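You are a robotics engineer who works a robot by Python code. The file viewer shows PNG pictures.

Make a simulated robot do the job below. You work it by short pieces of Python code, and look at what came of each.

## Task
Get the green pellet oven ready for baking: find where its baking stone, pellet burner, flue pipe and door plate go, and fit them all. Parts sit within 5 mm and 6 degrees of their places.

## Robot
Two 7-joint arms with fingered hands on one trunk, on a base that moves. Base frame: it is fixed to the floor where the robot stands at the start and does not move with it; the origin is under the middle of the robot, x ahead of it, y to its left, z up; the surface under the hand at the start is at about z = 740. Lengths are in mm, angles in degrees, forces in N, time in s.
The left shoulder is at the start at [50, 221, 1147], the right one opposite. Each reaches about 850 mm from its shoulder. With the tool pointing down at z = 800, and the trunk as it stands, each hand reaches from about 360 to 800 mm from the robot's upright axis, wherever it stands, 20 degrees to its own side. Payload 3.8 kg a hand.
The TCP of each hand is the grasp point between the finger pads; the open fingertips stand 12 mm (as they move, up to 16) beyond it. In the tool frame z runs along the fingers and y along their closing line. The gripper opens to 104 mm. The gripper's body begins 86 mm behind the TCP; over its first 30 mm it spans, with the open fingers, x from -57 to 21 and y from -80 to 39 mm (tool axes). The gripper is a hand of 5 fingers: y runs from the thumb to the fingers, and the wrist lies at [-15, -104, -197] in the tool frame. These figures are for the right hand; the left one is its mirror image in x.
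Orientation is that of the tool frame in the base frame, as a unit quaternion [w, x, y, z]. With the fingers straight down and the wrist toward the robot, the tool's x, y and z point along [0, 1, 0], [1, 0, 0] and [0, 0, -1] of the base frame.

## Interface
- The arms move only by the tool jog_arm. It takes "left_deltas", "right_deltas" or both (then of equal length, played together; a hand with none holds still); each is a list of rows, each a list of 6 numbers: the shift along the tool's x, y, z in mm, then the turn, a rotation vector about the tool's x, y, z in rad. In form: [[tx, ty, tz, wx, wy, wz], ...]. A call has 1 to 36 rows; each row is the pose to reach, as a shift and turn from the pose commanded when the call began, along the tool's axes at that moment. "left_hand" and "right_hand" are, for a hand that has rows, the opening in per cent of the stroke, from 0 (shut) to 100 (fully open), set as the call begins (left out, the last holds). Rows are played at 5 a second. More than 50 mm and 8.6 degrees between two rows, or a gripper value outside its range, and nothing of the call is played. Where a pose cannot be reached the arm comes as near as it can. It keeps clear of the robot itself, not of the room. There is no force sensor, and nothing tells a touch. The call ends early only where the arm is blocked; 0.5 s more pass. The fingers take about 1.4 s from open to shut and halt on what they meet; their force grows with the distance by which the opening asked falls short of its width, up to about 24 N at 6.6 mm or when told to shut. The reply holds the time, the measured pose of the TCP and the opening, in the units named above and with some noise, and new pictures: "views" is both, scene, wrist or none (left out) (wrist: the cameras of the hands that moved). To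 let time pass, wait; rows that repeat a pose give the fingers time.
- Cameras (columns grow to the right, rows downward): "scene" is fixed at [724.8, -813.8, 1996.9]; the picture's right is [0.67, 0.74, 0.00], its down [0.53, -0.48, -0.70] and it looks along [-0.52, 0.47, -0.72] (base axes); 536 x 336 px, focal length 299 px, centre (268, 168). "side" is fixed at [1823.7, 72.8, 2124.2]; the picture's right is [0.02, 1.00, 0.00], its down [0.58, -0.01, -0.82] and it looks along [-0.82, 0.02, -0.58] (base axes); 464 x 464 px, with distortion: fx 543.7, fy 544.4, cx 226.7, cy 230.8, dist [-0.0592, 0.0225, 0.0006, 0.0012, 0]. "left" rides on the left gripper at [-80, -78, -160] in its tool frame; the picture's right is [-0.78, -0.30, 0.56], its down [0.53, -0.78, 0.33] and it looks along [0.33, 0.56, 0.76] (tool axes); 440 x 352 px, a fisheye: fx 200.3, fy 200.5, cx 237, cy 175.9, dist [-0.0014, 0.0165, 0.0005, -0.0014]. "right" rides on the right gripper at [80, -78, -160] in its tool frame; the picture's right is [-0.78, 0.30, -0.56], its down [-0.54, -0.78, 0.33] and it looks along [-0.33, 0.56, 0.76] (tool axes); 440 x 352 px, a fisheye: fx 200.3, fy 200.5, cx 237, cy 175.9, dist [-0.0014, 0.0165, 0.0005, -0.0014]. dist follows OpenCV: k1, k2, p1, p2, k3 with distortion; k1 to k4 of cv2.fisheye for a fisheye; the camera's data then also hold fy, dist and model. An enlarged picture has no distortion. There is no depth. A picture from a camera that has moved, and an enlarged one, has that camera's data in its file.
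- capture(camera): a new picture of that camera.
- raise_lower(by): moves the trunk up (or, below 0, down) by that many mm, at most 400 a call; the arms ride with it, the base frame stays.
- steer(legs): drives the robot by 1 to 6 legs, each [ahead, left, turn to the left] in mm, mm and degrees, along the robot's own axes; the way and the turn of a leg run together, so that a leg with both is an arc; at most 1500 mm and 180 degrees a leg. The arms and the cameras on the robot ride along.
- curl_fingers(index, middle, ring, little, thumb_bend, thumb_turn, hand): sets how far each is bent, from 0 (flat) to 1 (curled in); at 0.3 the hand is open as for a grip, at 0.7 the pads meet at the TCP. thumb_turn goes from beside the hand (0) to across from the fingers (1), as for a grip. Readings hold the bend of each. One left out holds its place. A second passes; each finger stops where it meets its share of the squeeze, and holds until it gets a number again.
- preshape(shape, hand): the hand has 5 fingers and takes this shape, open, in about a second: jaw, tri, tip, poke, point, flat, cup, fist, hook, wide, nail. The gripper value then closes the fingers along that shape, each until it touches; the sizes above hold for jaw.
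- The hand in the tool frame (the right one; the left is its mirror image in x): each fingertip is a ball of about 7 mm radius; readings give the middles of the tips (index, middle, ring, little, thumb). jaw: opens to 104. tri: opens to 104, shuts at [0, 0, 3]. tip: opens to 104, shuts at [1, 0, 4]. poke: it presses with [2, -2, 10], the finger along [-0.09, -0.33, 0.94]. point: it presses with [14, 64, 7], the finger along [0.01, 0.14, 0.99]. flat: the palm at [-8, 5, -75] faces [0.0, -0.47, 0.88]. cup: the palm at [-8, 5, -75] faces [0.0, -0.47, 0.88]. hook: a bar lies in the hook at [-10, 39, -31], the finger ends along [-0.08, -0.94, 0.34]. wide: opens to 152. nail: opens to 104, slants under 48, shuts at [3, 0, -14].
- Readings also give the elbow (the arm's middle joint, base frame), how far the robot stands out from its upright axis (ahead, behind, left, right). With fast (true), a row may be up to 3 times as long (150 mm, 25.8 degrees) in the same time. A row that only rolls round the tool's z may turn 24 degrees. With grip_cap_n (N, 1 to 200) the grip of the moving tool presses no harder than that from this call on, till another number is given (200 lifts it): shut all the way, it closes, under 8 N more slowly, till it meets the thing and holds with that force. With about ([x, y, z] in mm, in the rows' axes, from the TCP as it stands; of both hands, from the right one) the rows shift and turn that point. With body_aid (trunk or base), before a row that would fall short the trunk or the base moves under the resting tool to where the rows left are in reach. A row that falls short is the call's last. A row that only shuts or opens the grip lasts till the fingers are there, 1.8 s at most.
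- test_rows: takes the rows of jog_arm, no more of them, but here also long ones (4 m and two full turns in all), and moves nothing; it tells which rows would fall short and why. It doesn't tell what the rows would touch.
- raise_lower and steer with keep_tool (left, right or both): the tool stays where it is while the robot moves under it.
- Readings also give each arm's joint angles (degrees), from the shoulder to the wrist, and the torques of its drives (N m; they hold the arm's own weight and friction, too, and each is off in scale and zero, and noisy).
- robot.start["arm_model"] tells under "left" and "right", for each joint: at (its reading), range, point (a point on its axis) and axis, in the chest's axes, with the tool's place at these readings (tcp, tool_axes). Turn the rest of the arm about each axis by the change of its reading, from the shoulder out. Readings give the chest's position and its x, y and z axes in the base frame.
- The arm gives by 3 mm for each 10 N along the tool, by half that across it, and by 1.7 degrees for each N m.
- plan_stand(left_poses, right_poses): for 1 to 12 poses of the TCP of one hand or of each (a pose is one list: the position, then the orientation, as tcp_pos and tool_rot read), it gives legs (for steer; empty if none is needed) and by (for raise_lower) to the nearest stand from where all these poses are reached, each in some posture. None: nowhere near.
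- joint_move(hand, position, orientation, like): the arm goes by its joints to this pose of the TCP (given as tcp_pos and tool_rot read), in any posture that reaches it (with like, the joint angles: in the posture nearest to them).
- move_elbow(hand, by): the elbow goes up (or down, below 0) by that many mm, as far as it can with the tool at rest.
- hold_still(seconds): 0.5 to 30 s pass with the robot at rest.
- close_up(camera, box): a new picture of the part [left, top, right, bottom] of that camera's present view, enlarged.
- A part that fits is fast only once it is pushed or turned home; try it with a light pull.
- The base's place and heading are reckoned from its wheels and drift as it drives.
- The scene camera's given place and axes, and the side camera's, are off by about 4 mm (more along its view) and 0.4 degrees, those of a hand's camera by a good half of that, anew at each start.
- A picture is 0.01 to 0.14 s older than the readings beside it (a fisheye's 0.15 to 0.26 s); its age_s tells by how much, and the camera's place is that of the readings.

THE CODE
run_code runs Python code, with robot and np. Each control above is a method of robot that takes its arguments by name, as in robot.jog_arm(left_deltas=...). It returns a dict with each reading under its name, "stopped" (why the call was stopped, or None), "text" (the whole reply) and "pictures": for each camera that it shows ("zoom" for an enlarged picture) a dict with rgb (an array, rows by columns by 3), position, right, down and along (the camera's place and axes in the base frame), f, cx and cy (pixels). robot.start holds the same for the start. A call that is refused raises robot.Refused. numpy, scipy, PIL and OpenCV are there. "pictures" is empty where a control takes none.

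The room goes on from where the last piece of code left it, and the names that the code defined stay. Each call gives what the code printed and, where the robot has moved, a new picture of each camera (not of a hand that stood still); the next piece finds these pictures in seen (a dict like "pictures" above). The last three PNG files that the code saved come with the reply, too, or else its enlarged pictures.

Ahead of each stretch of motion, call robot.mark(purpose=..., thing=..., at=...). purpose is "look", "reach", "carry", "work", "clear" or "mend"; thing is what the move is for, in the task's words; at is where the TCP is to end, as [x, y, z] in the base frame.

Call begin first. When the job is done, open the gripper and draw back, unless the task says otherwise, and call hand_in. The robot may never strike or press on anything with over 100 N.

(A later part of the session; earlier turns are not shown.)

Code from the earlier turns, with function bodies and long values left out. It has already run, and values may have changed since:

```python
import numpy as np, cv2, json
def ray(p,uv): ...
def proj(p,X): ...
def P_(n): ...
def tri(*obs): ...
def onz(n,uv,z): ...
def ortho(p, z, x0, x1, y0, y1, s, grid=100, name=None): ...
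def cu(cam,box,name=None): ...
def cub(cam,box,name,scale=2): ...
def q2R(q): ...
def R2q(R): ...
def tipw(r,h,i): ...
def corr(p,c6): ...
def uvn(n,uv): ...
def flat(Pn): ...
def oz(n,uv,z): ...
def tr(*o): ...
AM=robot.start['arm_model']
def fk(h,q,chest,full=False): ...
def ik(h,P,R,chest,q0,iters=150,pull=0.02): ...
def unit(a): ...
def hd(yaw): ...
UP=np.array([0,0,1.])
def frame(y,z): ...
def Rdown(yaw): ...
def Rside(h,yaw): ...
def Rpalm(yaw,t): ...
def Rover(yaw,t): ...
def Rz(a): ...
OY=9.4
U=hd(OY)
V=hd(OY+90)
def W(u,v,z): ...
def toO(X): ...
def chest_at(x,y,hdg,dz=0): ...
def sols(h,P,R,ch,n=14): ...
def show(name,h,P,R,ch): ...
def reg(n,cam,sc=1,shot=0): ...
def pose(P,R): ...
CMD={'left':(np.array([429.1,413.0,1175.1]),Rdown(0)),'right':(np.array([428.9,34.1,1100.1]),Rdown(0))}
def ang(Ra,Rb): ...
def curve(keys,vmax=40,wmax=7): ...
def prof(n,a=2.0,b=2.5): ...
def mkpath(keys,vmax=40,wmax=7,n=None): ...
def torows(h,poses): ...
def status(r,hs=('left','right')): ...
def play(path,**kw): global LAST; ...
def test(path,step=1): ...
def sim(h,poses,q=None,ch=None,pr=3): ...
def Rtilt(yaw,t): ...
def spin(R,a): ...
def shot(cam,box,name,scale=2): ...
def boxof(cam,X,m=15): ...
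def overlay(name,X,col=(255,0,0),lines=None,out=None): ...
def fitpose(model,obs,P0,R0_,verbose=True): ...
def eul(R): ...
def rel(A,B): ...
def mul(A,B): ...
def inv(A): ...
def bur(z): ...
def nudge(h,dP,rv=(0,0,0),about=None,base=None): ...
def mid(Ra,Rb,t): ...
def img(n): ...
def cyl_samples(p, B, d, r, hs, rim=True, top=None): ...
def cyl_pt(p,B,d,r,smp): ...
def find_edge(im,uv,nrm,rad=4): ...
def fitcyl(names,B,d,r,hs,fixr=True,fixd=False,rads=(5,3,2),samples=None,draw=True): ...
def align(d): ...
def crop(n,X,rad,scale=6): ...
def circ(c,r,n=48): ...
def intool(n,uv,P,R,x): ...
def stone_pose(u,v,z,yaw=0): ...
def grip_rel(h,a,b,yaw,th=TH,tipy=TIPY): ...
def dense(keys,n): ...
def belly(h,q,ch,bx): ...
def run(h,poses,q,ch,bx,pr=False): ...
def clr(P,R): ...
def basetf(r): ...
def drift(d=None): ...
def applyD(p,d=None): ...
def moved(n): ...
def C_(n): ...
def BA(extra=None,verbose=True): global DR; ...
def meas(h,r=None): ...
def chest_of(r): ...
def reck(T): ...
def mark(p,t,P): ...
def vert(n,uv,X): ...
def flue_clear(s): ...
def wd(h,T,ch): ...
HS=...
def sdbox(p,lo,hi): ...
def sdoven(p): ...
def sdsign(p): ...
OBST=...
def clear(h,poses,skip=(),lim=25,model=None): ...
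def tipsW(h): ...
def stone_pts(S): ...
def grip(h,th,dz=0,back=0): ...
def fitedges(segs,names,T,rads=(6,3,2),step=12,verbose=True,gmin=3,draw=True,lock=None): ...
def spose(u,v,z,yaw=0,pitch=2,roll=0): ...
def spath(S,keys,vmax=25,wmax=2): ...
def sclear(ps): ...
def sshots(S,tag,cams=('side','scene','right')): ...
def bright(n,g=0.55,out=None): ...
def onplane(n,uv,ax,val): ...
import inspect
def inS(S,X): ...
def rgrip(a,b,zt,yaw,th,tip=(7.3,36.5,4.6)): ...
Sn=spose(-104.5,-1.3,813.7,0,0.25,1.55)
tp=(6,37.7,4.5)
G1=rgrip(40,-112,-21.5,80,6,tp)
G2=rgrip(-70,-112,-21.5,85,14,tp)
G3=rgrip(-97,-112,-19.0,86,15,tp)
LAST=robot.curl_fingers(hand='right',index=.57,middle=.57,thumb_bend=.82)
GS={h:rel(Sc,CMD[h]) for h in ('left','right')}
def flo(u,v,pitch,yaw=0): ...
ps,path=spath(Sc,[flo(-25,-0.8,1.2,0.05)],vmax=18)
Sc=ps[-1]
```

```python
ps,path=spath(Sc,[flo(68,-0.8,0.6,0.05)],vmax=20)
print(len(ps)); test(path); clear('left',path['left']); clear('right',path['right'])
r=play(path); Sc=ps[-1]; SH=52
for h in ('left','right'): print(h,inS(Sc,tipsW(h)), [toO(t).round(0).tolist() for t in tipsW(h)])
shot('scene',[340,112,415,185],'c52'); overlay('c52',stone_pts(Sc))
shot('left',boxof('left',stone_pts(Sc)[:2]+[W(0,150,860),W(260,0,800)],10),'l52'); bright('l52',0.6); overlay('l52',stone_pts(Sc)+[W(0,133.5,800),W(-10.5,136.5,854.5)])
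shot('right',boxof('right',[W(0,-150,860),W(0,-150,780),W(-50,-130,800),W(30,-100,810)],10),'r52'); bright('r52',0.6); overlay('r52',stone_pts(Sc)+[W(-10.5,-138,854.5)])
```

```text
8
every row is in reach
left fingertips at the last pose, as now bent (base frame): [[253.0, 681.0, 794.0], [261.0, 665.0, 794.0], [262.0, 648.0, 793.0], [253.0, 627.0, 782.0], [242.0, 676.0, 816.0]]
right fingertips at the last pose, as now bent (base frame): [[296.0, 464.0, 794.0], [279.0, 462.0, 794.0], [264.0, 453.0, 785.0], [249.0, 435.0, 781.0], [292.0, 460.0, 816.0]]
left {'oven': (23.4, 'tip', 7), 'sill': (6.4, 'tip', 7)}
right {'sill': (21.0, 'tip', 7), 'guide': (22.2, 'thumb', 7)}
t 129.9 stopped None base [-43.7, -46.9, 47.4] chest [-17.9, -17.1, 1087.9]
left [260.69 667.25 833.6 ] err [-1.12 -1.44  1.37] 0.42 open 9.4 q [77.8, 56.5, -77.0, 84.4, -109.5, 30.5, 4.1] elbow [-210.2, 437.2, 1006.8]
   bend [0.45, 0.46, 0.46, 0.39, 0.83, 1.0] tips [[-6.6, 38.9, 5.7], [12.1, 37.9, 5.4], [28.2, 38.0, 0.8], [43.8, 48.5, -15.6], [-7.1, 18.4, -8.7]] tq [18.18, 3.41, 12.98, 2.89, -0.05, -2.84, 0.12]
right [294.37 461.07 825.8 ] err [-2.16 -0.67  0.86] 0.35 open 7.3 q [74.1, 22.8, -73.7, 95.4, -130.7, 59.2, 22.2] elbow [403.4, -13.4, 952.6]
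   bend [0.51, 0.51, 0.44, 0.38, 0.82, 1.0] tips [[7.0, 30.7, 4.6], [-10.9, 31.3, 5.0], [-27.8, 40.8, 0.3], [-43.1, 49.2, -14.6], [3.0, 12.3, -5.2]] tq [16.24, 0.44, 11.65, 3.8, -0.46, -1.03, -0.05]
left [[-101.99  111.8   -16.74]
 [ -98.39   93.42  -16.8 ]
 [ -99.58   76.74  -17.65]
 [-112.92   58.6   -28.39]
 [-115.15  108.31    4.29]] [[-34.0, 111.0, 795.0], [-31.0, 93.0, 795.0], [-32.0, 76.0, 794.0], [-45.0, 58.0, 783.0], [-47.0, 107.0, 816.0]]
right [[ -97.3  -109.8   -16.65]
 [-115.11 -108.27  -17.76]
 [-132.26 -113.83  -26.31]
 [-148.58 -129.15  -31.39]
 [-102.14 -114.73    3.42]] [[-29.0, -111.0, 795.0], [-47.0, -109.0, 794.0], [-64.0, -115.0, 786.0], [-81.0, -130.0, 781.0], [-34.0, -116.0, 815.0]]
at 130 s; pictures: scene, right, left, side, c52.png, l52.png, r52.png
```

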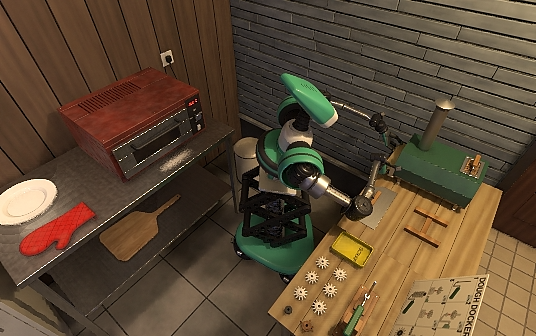

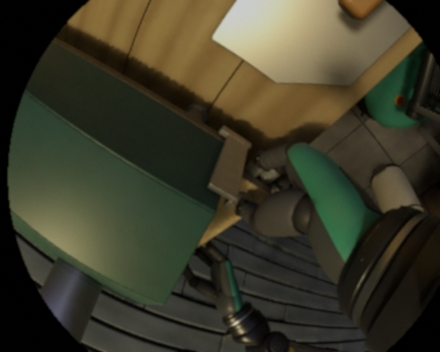

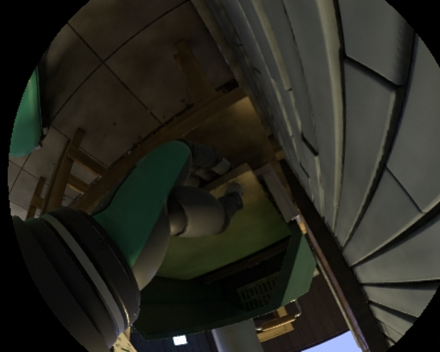

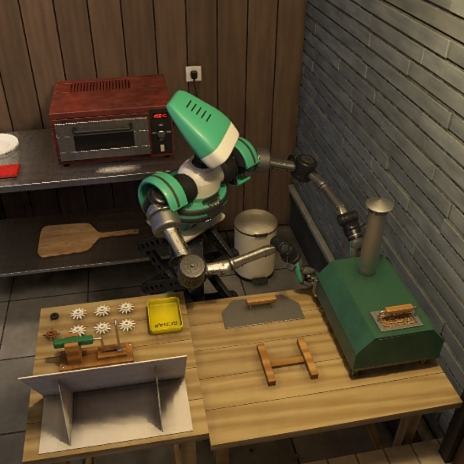

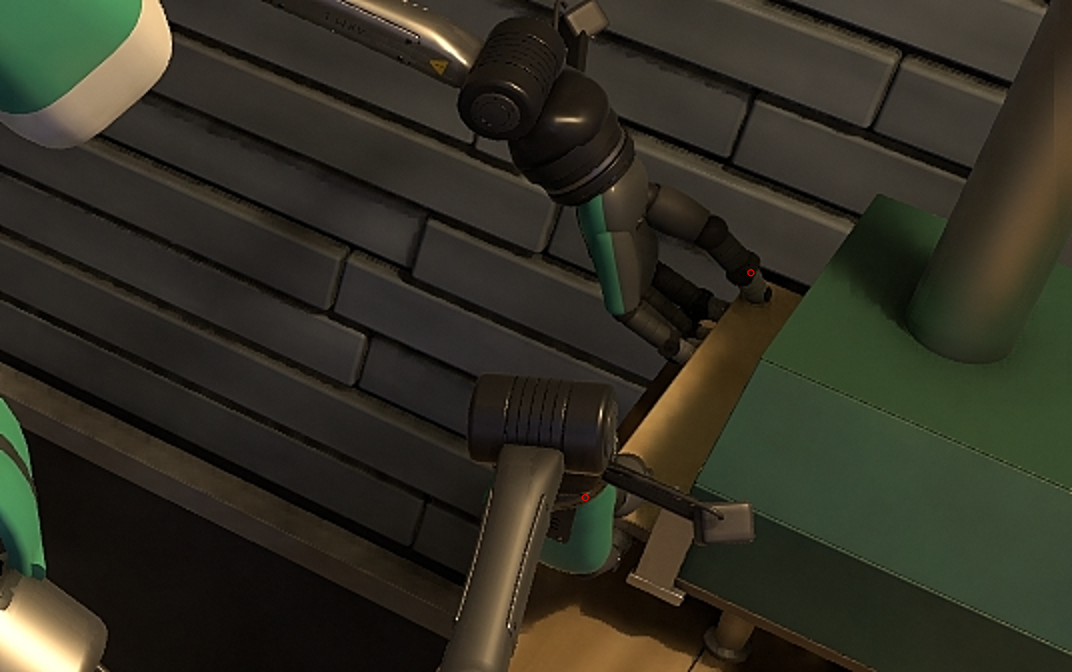

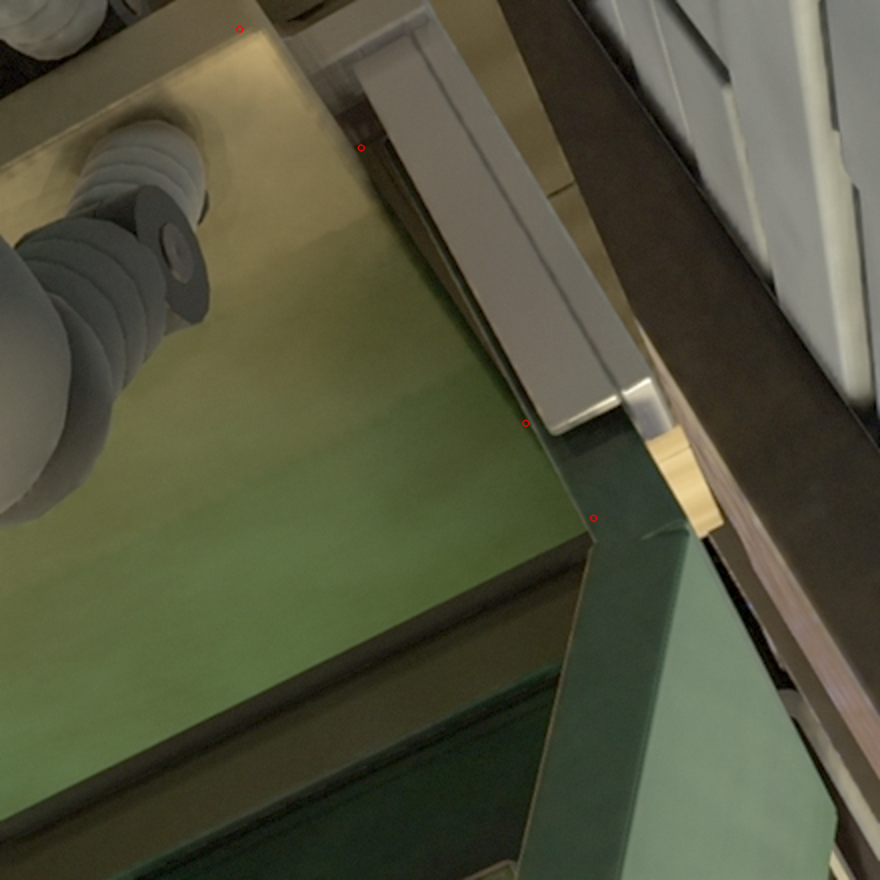

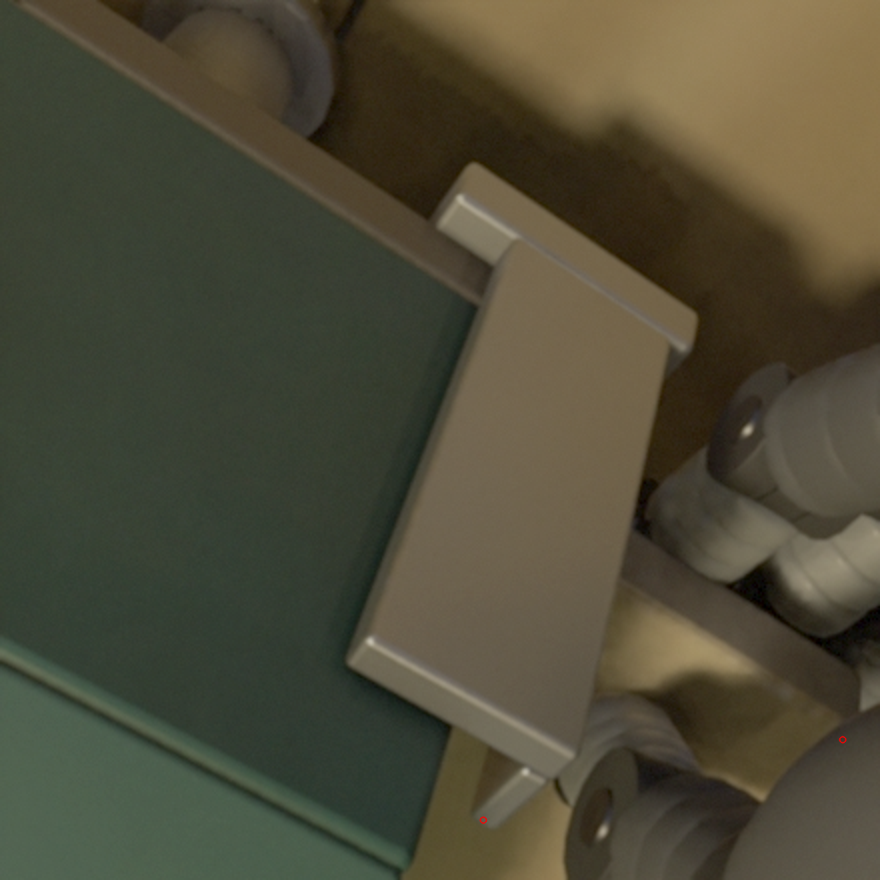

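```python
print(AM['left']['range']); print(AM['right']['range'])
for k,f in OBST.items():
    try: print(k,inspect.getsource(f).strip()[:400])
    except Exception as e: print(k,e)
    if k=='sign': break
print({k:robot.start[k] for k in robot.start if k.startswith('right_') and k not in ('right_fingertips',)})
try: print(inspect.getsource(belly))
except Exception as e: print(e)
ch=chest_of(LAST)
for h in ('left','right'): 
    print(h,[toO(p).round(0).tolist() for p in fk(h,LAST[h+'_joint angles'],ch,True)[2]])
shot('scene',[260,150,500,336],'c52b'); shot('side',[10,260,330,464],'s52b')
```

```text
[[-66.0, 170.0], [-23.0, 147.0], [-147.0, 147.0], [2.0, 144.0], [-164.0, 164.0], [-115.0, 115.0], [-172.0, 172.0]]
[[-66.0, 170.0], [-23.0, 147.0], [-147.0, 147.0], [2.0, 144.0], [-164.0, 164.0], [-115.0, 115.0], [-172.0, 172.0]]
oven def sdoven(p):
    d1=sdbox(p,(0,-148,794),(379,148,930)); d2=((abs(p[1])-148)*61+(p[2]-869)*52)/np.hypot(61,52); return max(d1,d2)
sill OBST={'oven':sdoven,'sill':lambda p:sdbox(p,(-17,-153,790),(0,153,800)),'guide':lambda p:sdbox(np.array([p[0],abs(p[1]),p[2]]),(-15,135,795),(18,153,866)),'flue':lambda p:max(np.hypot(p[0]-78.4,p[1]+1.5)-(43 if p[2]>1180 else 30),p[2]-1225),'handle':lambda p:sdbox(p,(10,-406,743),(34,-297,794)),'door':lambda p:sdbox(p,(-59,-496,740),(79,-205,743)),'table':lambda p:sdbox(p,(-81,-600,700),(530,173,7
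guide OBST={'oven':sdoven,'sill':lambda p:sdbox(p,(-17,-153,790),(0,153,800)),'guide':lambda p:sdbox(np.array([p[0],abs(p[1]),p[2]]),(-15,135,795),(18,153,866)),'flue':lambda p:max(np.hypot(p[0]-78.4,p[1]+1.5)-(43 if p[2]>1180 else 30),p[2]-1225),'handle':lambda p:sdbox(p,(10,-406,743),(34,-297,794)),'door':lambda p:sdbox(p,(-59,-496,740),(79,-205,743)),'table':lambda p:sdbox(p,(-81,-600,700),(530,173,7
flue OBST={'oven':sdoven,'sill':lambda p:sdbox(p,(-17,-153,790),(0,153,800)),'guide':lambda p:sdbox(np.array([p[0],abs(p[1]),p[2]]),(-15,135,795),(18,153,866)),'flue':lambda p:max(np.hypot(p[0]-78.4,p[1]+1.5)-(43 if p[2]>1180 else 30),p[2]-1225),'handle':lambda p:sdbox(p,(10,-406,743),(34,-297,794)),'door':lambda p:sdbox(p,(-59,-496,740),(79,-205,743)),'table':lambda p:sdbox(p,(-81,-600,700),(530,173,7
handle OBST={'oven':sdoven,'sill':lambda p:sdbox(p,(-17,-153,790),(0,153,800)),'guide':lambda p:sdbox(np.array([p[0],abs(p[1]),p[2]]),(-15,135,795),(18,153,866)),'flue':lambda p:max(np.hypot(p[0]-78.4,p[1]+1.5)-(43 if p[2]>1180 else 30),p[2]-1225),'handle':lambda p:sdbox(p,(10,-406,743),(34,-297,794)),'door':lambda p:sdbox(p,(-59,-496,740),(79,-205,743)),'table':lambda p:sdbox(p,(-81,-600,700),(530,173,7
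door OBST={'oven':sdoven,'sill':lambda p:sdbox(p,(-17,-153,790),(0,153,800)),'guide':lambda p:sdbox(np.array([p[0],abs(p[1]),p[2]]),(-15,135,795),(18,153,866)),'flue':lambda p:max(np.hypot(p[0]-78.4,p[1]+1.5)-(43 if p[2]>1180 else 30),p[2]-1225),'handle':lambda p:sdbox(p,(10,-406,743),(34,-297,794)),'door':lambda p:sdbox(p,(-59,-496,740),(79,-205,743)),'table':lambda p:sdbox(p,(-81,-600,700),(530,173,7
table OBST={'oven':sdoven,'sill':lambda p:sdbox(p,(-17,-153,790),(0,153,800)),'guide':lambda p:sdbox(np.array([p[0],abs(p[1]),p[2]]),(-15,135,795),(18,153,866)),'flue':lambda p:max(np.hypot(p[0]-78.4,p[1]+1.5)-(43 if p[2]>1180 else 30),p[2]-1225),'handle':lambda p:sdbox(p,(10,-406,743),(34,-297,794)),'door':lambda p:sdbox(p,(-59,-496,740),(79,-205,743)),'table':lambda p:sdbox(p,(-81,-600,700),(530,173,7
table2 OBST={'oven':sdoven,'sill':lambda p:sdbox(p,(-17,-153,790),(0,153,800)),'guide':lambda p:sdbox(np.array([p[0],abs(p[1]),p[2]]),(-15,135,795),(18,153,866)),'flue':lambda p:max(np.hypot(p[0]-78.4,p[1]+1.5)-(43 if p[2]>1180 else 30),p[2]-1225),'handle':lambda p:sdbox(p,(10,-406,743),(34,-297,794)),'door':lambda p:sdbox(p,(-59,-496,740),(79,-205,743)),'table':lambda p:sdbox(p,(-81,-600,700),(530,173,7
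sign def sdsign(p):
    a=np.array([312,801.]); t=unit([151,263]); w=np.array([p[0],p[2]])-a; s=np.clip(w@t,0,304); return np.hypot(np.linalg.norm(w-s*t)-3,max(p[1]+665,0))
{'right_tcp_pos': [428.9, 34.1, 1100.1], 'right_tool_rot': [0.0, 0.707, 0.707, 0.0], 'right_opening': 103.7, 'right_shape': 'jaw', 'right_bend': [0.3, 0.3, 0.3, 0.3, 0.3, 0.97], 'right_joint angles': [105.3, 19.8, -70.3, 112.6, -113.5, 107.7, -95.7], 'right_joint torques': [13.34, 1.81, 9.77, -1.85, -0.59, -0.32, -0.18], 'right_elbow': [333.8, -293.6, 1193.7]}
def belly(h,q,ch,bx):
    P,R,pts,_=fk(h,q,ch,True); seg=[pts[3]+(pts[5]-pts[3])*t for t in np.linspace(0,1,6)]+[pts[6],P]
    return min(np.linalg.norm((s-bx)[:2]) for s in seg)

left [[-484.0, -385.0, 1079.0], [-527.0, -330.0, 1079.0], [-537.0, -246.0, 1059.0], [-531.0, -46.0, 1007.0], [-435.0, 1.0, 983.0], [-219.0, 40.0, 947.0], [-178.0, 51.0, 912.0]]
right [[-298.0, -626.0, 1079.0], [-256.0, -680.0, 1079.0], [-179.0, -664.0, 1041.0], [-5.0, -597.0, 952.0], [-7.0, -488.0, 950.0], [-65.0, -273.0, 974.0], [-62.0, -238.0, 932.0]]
at 130 s; pictures: c52b.png, s52b.png
```

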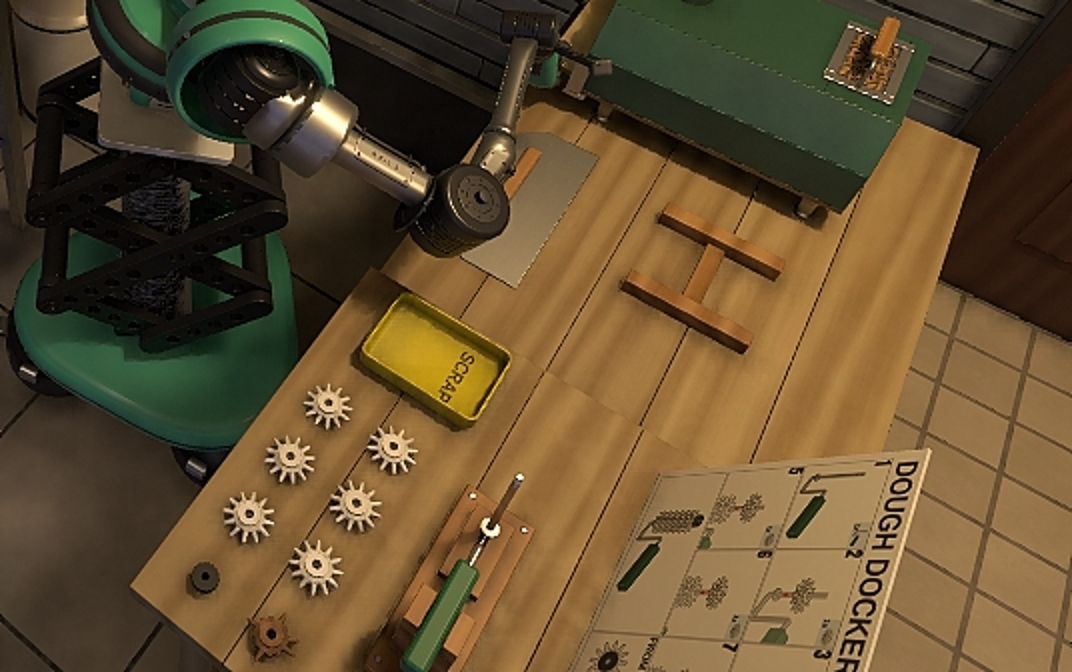

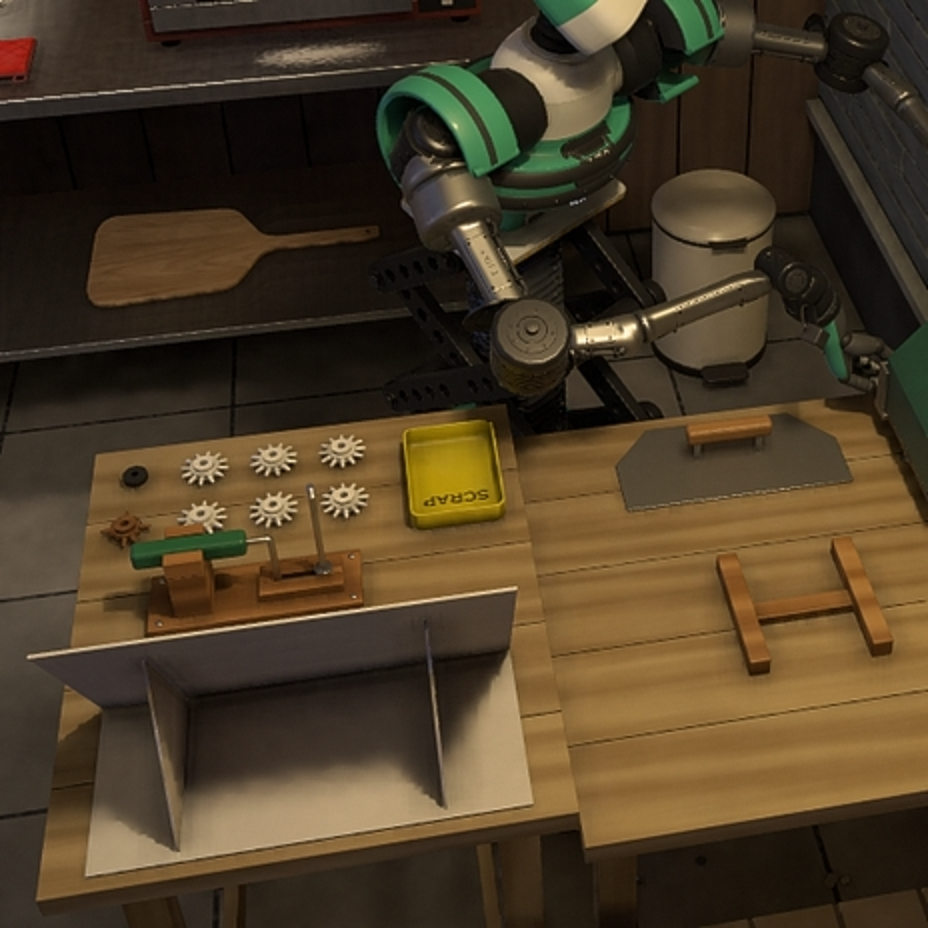

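```python
def lpush(u,v,z,yaw=10,th=28,tip=(10.5,52.5,4.5)):
    R=Rpalm(OY+yaw,th); return W(u,v,z)-R@np.array(tip),R
PL,RL=CMD['left']; PR,RR=CMD['right']
tipc=toO(PL+RL@np.array([10.5,52.5,4.5])); print(tipc, toO(PR))
KL=[lpush(-74,78,783,12,10),lpush(-80,35,803,10,24),lpush(-66,15,808,8,28)]
KR=[(PR-22*U-50*V+3*UP,RR),(W(-20,-270,905),Rpalm(OY+78,15)),(W(215,-490,960),Rpalm(OY+45,15))]
pl=mkpath({'left':KL},vmax=22,wmax=5); pr_=mkpath({'right':KR},vmax=45,wmax=7)
print(len(pl['left']),len(pr_['right']))
HP=[m for m in HS if m[0] not in('mPIP','mDIP','tip','thumb')]+[('mPIP',11,62,-42,9),('mDIP',11,61,-14,8),('tip',10.5,52.5,4.5,7),('itip',-6,52.5,3.5,7),('thumb',0,-8,3,8)]
OBST['stone']=lambda p:sdbox(p,(-57,-132,800),(192,131,811))
clear('left',pl['left'],model=HP); clear('right',pr_['right'],lim=80)
q=sim('left',pl['left'],pr=2); sim('right',pr_['right'],pr=2)
p2=[lpush(u,15,808,8,28) for u in (-40,-20,0,8)]
sim('left',p2,q=q,pr=1); clear('left',p2,model=HP,skip=('stone','oven'),lim=70)
for nm,x,y,z,rad in HP: print(nm,toO(p2[-1][0]+p2[-1][1]@np.array([x,y,z])).round(0),rad)
test({'right':pr_['right']})
```

```text
[-31.07  96.08 779.03] [ -34.33 -107.19  824.94]
9 14
left {'sill': (16.1, 'tip', 0), 'table': (23.3, 'mPIP', 0), 'stone': (2.0, 'tip', 8)}
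right {'oven': (31.9, 'thumb', 0), 'sill': (27.7, 'tip', 0), 'guide': (20.1, 'thumb', 0), 'handle': (72.8, 'mPIP', 3), 'door': (31.8, 'mPIP', 1), 'table': (31.1, 'mPIP', 0), 'stone': (1.1, 'tip', 0)}
0 [256. 667. 832.] [  78.   57.  -77.   85. -109.   31.    4.] [-207.  440. 1007.] 
2 [228. 651. 835.] [  79.   62.  -76.   90. -104.   39.    4.] [-229.  438. 1019.] 
4 [232. 629. 845.] [  83.   60.  -77.   92. -103.   52.    6.] [-215.  443. 1028.] 
6 [248. 603. 855.] [  88.   55.  -78.   91. -102.   63.    7.] [-187.  449. 1037.] 
8 [262. 593. 856.] [  90.   51.  -79.   89. -101.   66.    7.] [-170.  451. 1040.] 
0 [292. 449. 825.] [  77.   25.  -78.   99. -130.   57.   25.] [415. -24. 963.] 
2 [290. 375. 843.] [  80.   39.  -82.  117. -130.   59.   35.] [444. -81. 988.] 
4 [327. 316. 897.] [  85.   52.  -78.  128. -122.   64.   38.] [ 460. -139. 1024.] 
6 [383. 254. 926.] [  87.   67.  -74.  135. -115.   64.   37.] [ 454. -214. 1050.] 
8 [452. 201. 945.] [  88.   80.  -71.  136. -108.   63.   34.] [ 432. -275. 1069.] 
10 [528. 157. 957.] [  88.   88.  -69.  130. -104.   62.   30.] [ 412. -308. 1080.] 
12 [595. 128. 960.] [  87.   89.  -68.  123. -104.   61.   29.] [ 407. -315. 1082.] 
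13 [605. 125. 960.] [  87.   89.  -68.  121. -104.   61.   29.] [ 407. -315. 1082.] 
0 [288. 598. 856.] [  91.   46.  -79.   83. -101.   66.    6.] [-143.  452. 1039.] 
1 [307. 601. 856.] [  92.   42.  -80.   78. -101.   66.    6.] [-122.  450. 1040.] 
2 [327. 604. 856.] [  93.   38.  -81.   72. -100.   66.    4.] [-100.  447. 1041.] 
3 [335. 605. 856.] [  94.   36.  -81.   70. -100.   66.    4.] [ -91.  446. 1043.] 
left {'sill': (1.0, 'tip', 2), 'flue': (16.5, 'thumb', 3), 'table': (61.0, 'tip', 0)}
iMCP [-58.  22. 877.] 11
mMCP [-53.   6. 871.] 12
rMCP [-51. -11. 876.] 12
lMCP [-51. -28. 885.] 12
lPIP [-30. -24. 843.] 9
back [-67.  15. 907.] 18
back [-62. -20. 909.] 20
back [-69.  -0. 943.] 30
flange [-69.  -0. 983.] 42
wrist [ -95.   -4. 1041.] 48
cam [ -94.   97. 1013.] 24
tCMC [-41.  24. 931.] 18
mPIP [-37.   8. 821.] 9
mDIP [-12.  12. 809.] 8
tip [  8.  15. 808.] 7
itip [  5.  31. 808.] 7
thumb [ 33.  29. 862.] 8
every row is in reach
right fingertips at the last pose, as now bent (base frame): [[604.0, 124.0, 930.0], [589.0, 135.0, 930.0], [572.0, 138.0, 921.0], [549.0, 134.0, 917.0], [598.0, 123.0, 951.0]]
at 130 s; pictures: scene, side
```

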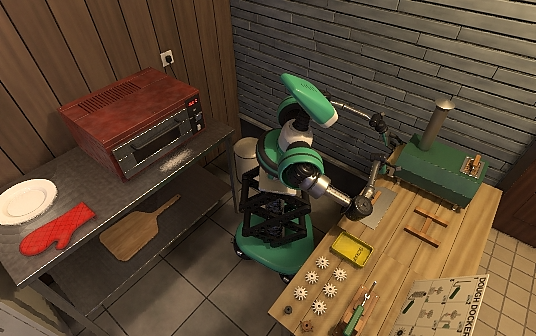

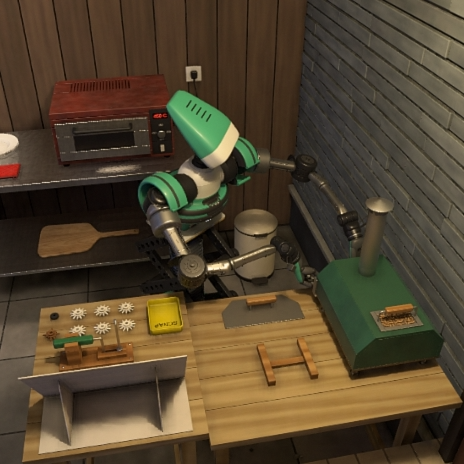

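```python
def toolplane(n,uv,T,x):
    o,d=ray(C_(n),uvn(n,uv)); o=T[1].T@(o-T[0]); d=T[1].T@d; return o+d*(x-o[0])/d[0]
TL=meas('left')
for nm,uv in (('ball',(715,232)),('IP',(745,268)),('tip',(760,292)),('cmc',(652,198))):
    print(nm,[toolplane('c52',uv,TL,x).round(0).tolist() for x in (-12,-5)])
shot('right',[170,215,270,325],'r52b'); bright('r52b',0.6)
shot('scene',[372,118,404,150],'c52c'); bright('c52c',0.6)
pts=[TL[0]+TL[1]@np.array(p) for p in LAST['left_fingertips']+[(-5,-34,-95),(-5,-30,-52),(-5,-8,-20)]]
overlay('r52b',pts); overlay('c52c',pts)
```

```text
ball [[-12.0, -15.0, -45.0], [-5.0, -20.0, -46.0]]
IP [[-12.0, 6.0, -19.0], [-5.0, 0.0, -20.0]]
tip [[-12.0, 21.0, -4.0], [-5.0, 15.0, -5.0]]
cmc [[-12.0, -26.0, -89.0], [-5.0, -32.0, -89.0]]
at 130 s; pictures: r52b.png, c52c.png
```

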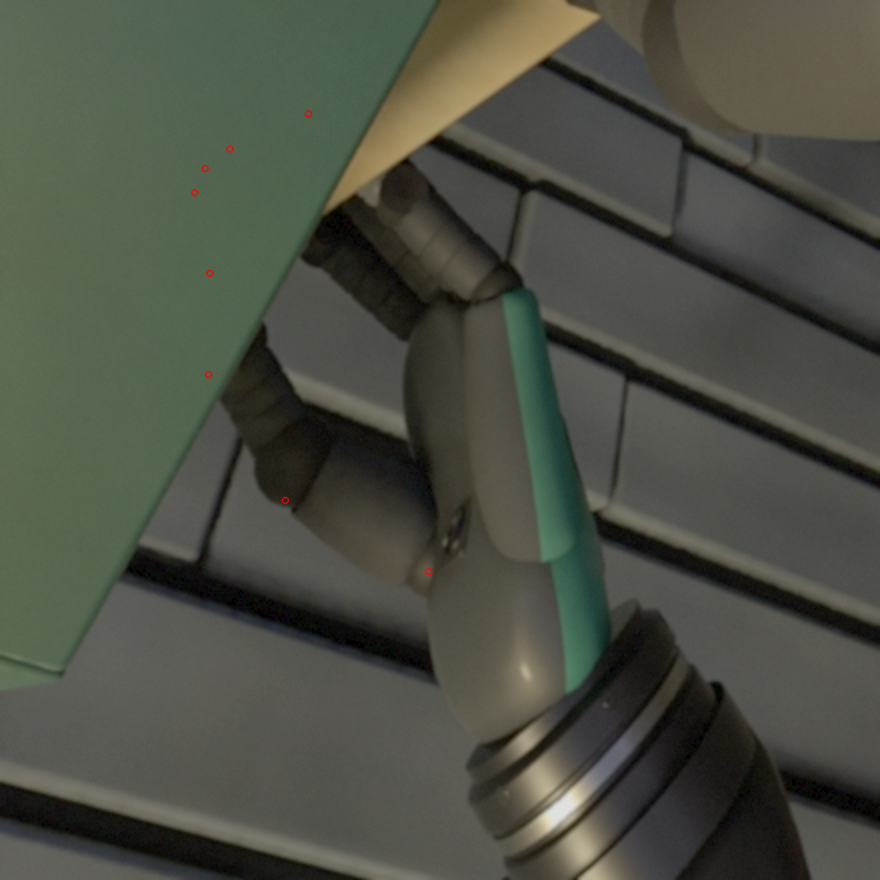

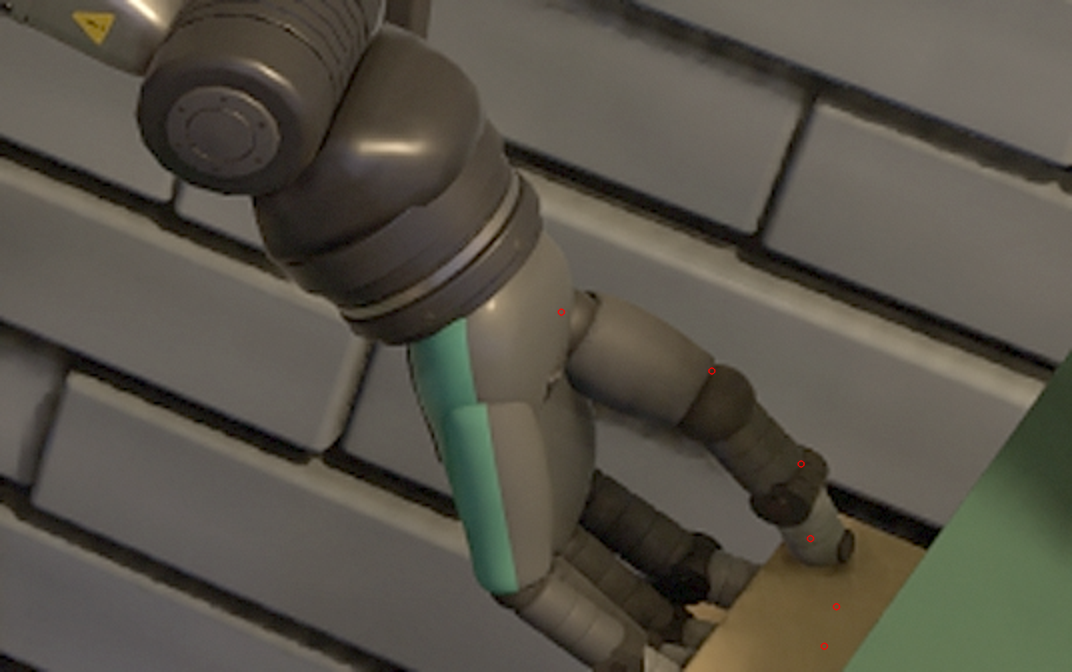

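```python
KL=[lpush(-74,78,783,12,10),lpush(-82,38,802,10,22),lpush(-70,15,807.5,8,26)]
mark('clear','baking stone',KR[-1][0])
LAST=robot.curl_fingers(hand='right',index=.44,middle=.44,thumb_bend=.68)
LAST=robot.curl_fingers(hand='left',index=.35,middle=.35,ring=.35,little=.3,thumb_bend=.76); status(LAST)
for h in ('left','right'): print(h,[toO(t).round(0).tolist() for t in tipsW(h)])
Sc=spose(68,-0.8,809.5,0,0,0); SH=53
shot('left',[215,140,325,250],'l53'); bright('l53',0.6); overlay('l53',stone_pts(Sc))
shot('right',[215,130,315,230],'r53'); bright('r53',0.6); overlay('r53',stone_pts(Sc))
```

```text
t 132.9 stopped None base [-43.7, -46.9, 47.4] chest [-18.6, -19.3, 1088.5]
left [261.39 667.84 833.3 ] err [-0.42 -0.84  1.07] 0.12 open 34.3 q [77.6, 56.4, -77.0, 84.1, -109.8, 30.1, 4.2] elbow [-209.7, 437.6, 1004.2]
   bend [0.35, 0.35, 0.35, 0.33, 0.78, 1.0] tips [[-6.1, 51.6, 4.2], [10.9, 52.3, 3.7], [28.3, 53.7, 0.2], [41.7, 53.9, -18.5], [-2.4, 4.1, -1.4]] tq [13.49, 3.2, 8.62, 1.56, 0.14, -0.97, -0.06]
right [294.96 459.87 826.5 ] err [-1.58 -1.87  1.56] 0.23 open 38.2 q [74.3, 22.7, -73.8, 95.3, -130.7, 59.6, 22.1] elbow [403.7, -14.2, 954.1]
   bend [0.44, 0.44, 0.44, 0.38, 0.69, 1.0] tips [[5.9, 40.4, 3.7], [-11.2, 41.6, 4.0], [-27.8, 40.8, 0.3], [-43.1, 49.2, -14.6], [0.0, -11.1, 2.7]] tq [15.06, 0.71, 10.42, 4.21, 0.03, -0.84, -0.17]
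left [[-35.0, 111.0, 782.0], [-32.0, 95.0, 780.0], [-32.0, 77.0, 778.0], [-48.0, 60.0, 778.0], [-37.0, 104.0, 829.0]]
right [[-30.0, -115.0, 786.0], [-47.0, -114.0, 785.0], [-64.0, -116.0, 786.0], [-80.0, -132.0, 781.0], [-36.0, -104.0, 837.0]]
at 133 s; pictures: scene, right, left, side, l53.png, r53.png
```

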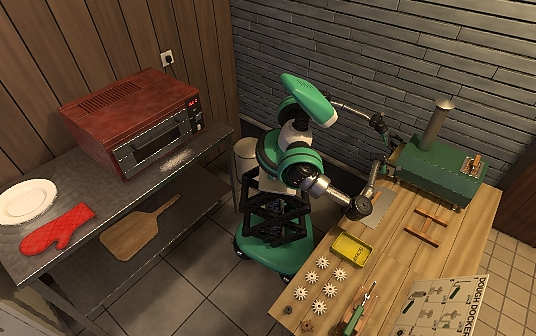

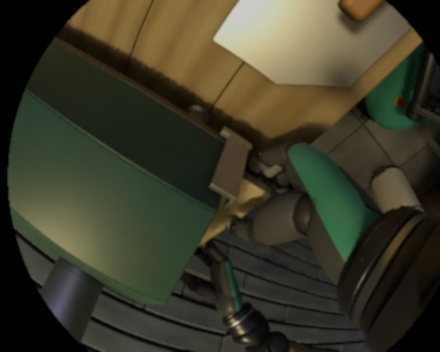

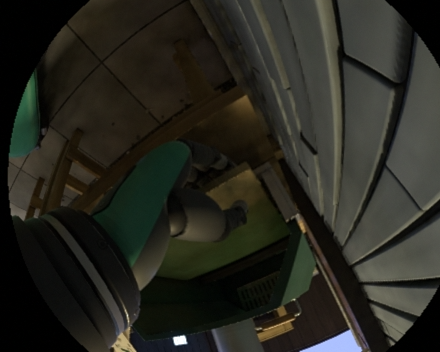

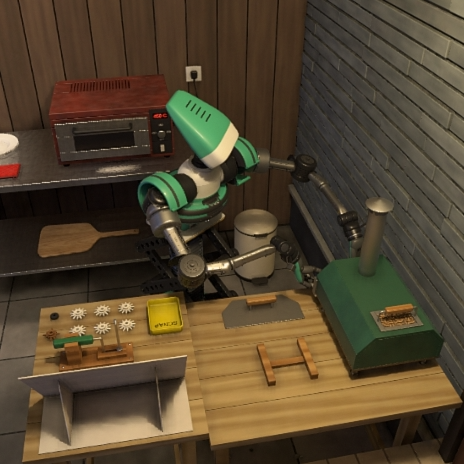

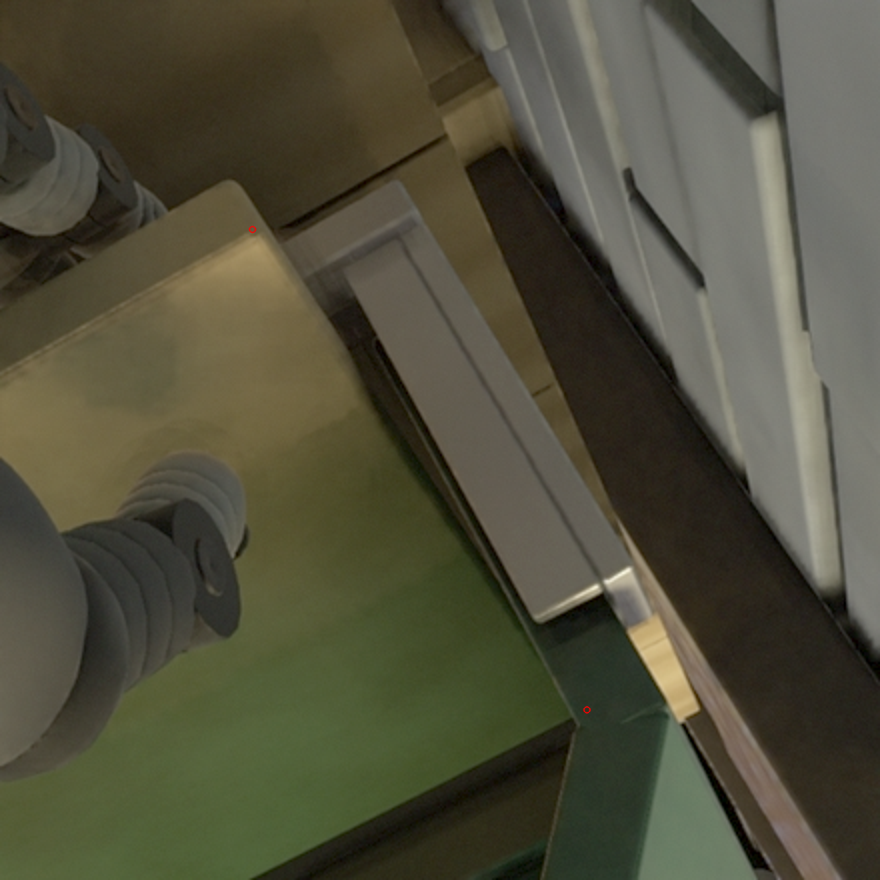

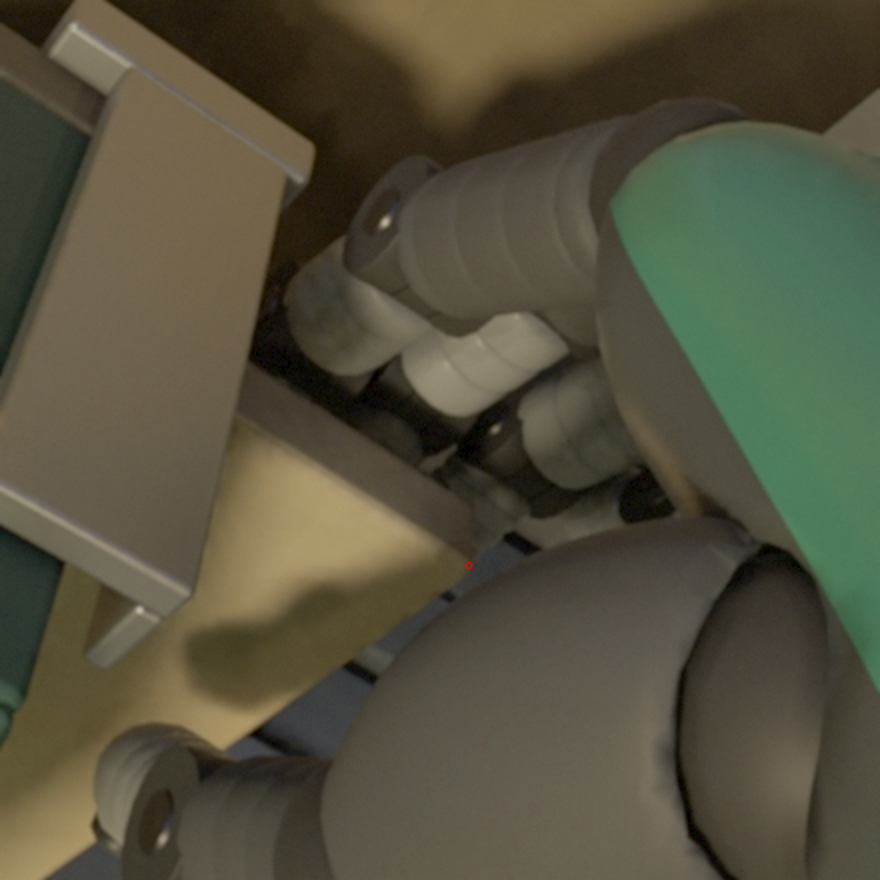

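```python
pl=mkpath({'left':KL},vmax=22,wmax=5,n=14); pr_=mkpath({'right':KR},vmax=45,wmax=7,n=14)
path={**pl,**pr_}; test(path)
mark('reach','baking stone',KL[-1][0])
r=play(path); SH=54
print([toO(t).round(1).tolist() for t in tipsW('left')])
shot('left',[170,110,370,310],'l54'); bright('l54',0.6); overlay('l54',stone_pts(Sc)+list(tipsW('left')))
shot('scene',[380,130,420,170],'c54'); bright('c54',0.6); overlay('c54',stone_pts(Sc)+list(tipsW('left')))
```

```text
every row is in reach
left fingertips at the last pose, as now bent (base frame): [[228.0, 595.0, 809.0], [234.0, 579.0, 809.0], [235.0, 561.0, 810.0], [224.0, 543.0, 817.0], [245.0, 597.0, 854.0]]
right fingertips at the last pose, as now bent (base frame): [[601.0, 122.0, 920.0], [587.0, 132.0, 920.0], [572.0, 138.0, 921.0], [549.0, 134.0, 917.0], [603.0, 136.0, 971.0]]
t 136.7 stopped None base [-43.7, -46.9, 47.4] chest [-19.3, -19.1, 1088.2]
left [255.08 592.2  857.9 ] err [-1.27  0.04  1.24] 0.21 open 34.3 q [89.1, 53.7, -78.5, 91.2, -101.7, 63.5, 7.9] elbow [-190.4, 447.5, 1040.7]
   bend [0.35, 0.35, 0.35, 0.3, 0.78, 1.0] tips [[-6.1, 51.6, 4.2], [10.9, 52.3, 3.7], [28.3, 53.7, 0.2], [43.5, 56.9, -18.6], [-2.4, 4.1, -1.4]] tq [14.06, 2.0, 8.65, 1.13, 0.07, -0.47, 0.01]
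right [601.49 126.15 961.3 ] err [-3.56  1.36  1.3 ] 0.29 open 37.9 q [68.9, 89.1, -50.0, 121.7, -104.5, 61.3, 29.1] elbow [409.7, -312.6, 1081.4]
   bend [0.44, 0.44, 0.44, 0.38, 0.69, 1.0] tips [[5.9, 40.4, 3.7], [-11.2, 41.6, 4.0], [-27.8, 40.8, 0.3], [-43.1, 49.2, -14.6], [0.0, -11.1, 2.7]] tq [8.48, 6.05, 10.86, 0.03, -0.13, -0.72, -0.17]
[[-73.3, 31.8, 809.6], [-71.7, 14.8, 809.2], [-73.0, -2.9, 809.4], [-89.0, -20.5, 814.7], [-57.3, 30.2, 854.8]]
at 137 s; pictures: scene, right, left, side, l54.png, c54.png
```

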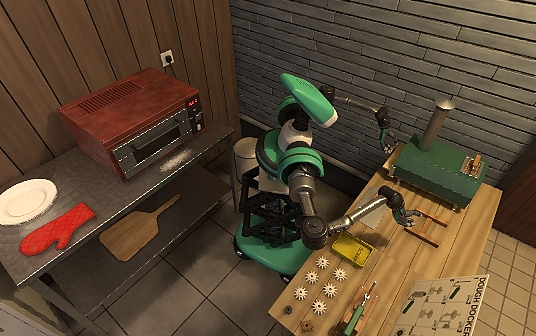

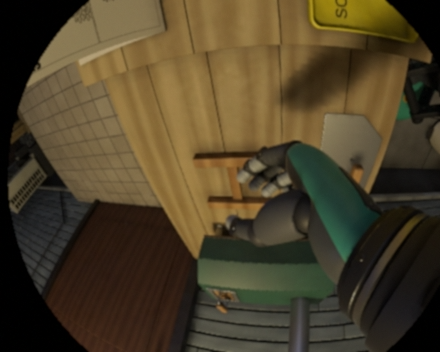

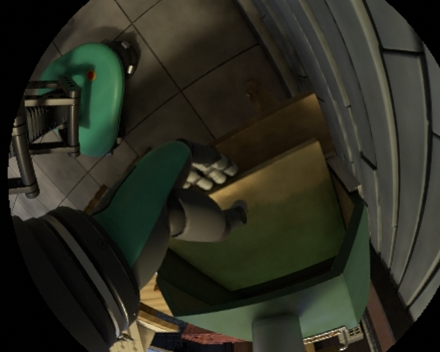

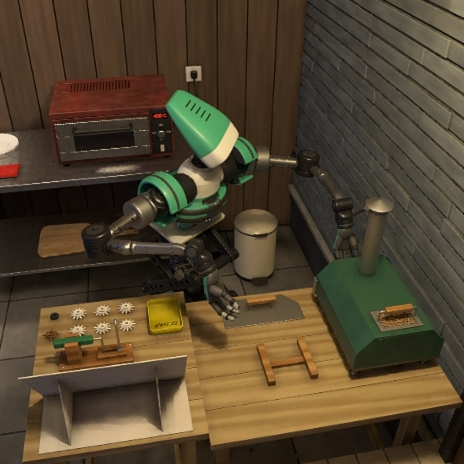

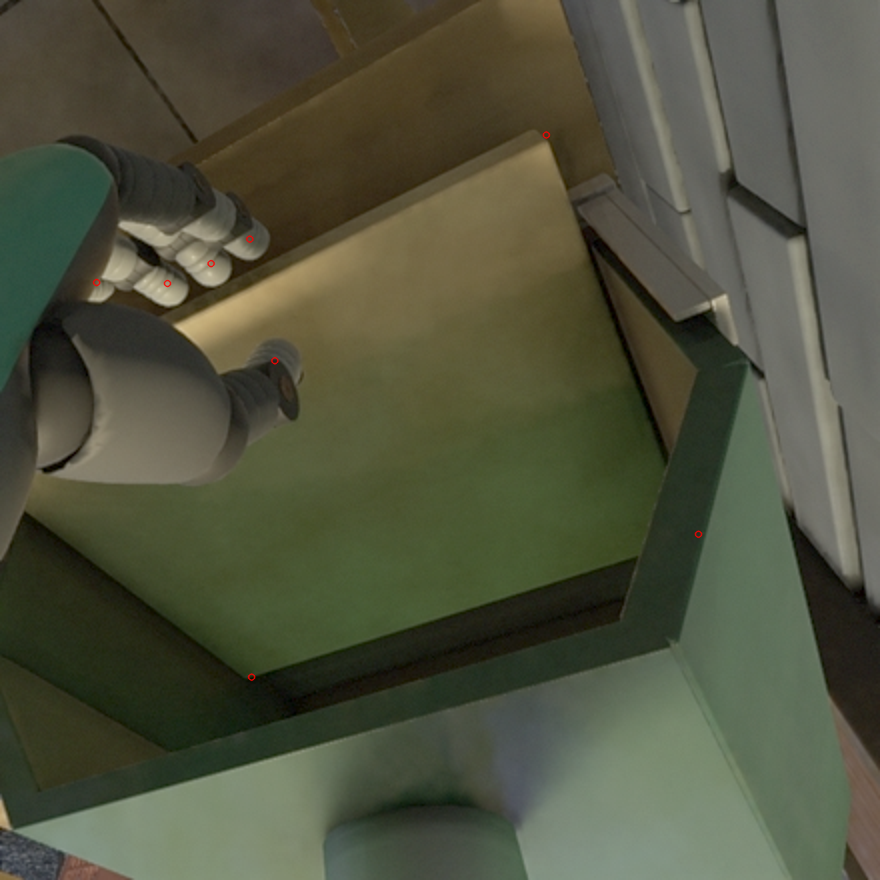

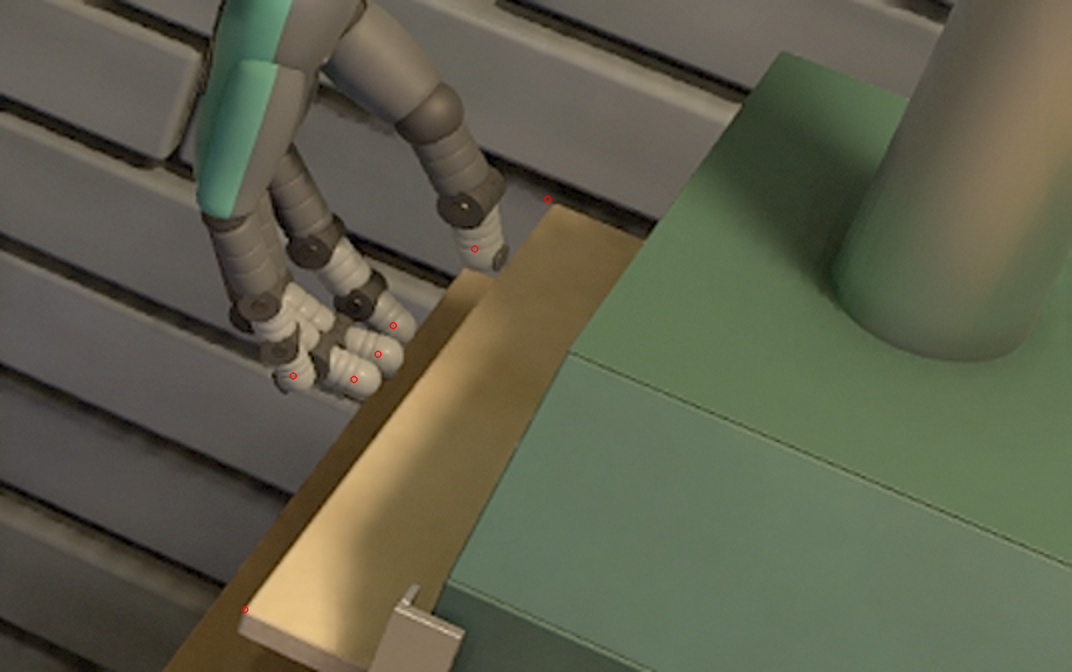

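```python
path=mkpath({'left':[lpush(-60,13,804.5,8,26),lpush(-30,13,804.5,8,26),lpush(-4,13,805.5,8,26)]},vmax=13)
print(len(path['left']))
mark('work','baking stone',path['left'][-1][0])
r=play(path); SH=55
print([toO(t).round(1).tolist() for t in tipsW('left')])
Sc=spose(126,-0.8,809.5,0,0,0)
shot('left',[170,90,370,290],'l55'); bright('l55',0.6); overlay('l55',stone_pts(Sc)+list(tipsW('left')))
shot('left',[285,125,365,205],'l55b'); bright('l55b',0.6); overlay('l55b',stone_pts(Sc))
```

```text
8
t 138.8 stopped None base [-43.7, -47.0, 47.4] chest [-19.6, -19.4, 1088.2]
left [320.99 601.79 856.9 ] err [-0.81  0.83  2.24] 0.3 open 34.3 q [90.8, 40.2, -78.6, 75.7, -102.3, 64.4, 5.4] elbow [-118.8, 446.4, 1034.9]
   bend [0.35, 0.33, 0.35, 0.3, 0.78, 1.0] tips [[-6.1, 51.6, 4.2], [11.0, 54.8, 4.3], [28.3, 53.7, 0.2], [43.5, 56.9, -18.6], [-2.4, 4.1, -1.4]] tq [15.28, 0.06, 8.11, 1.84, 0.12, -1.05, 0.06]
[[-7.0, 30.5, 808.8], [-5.9, 13.4, 805.8], [-6.6, -4.2, 808.5], [-22.6, -21.8, 813.9], [9.3, 28.9, 853.8]]
at 139 s; pictures: scene, left, side, l55.png, l55b.png
```

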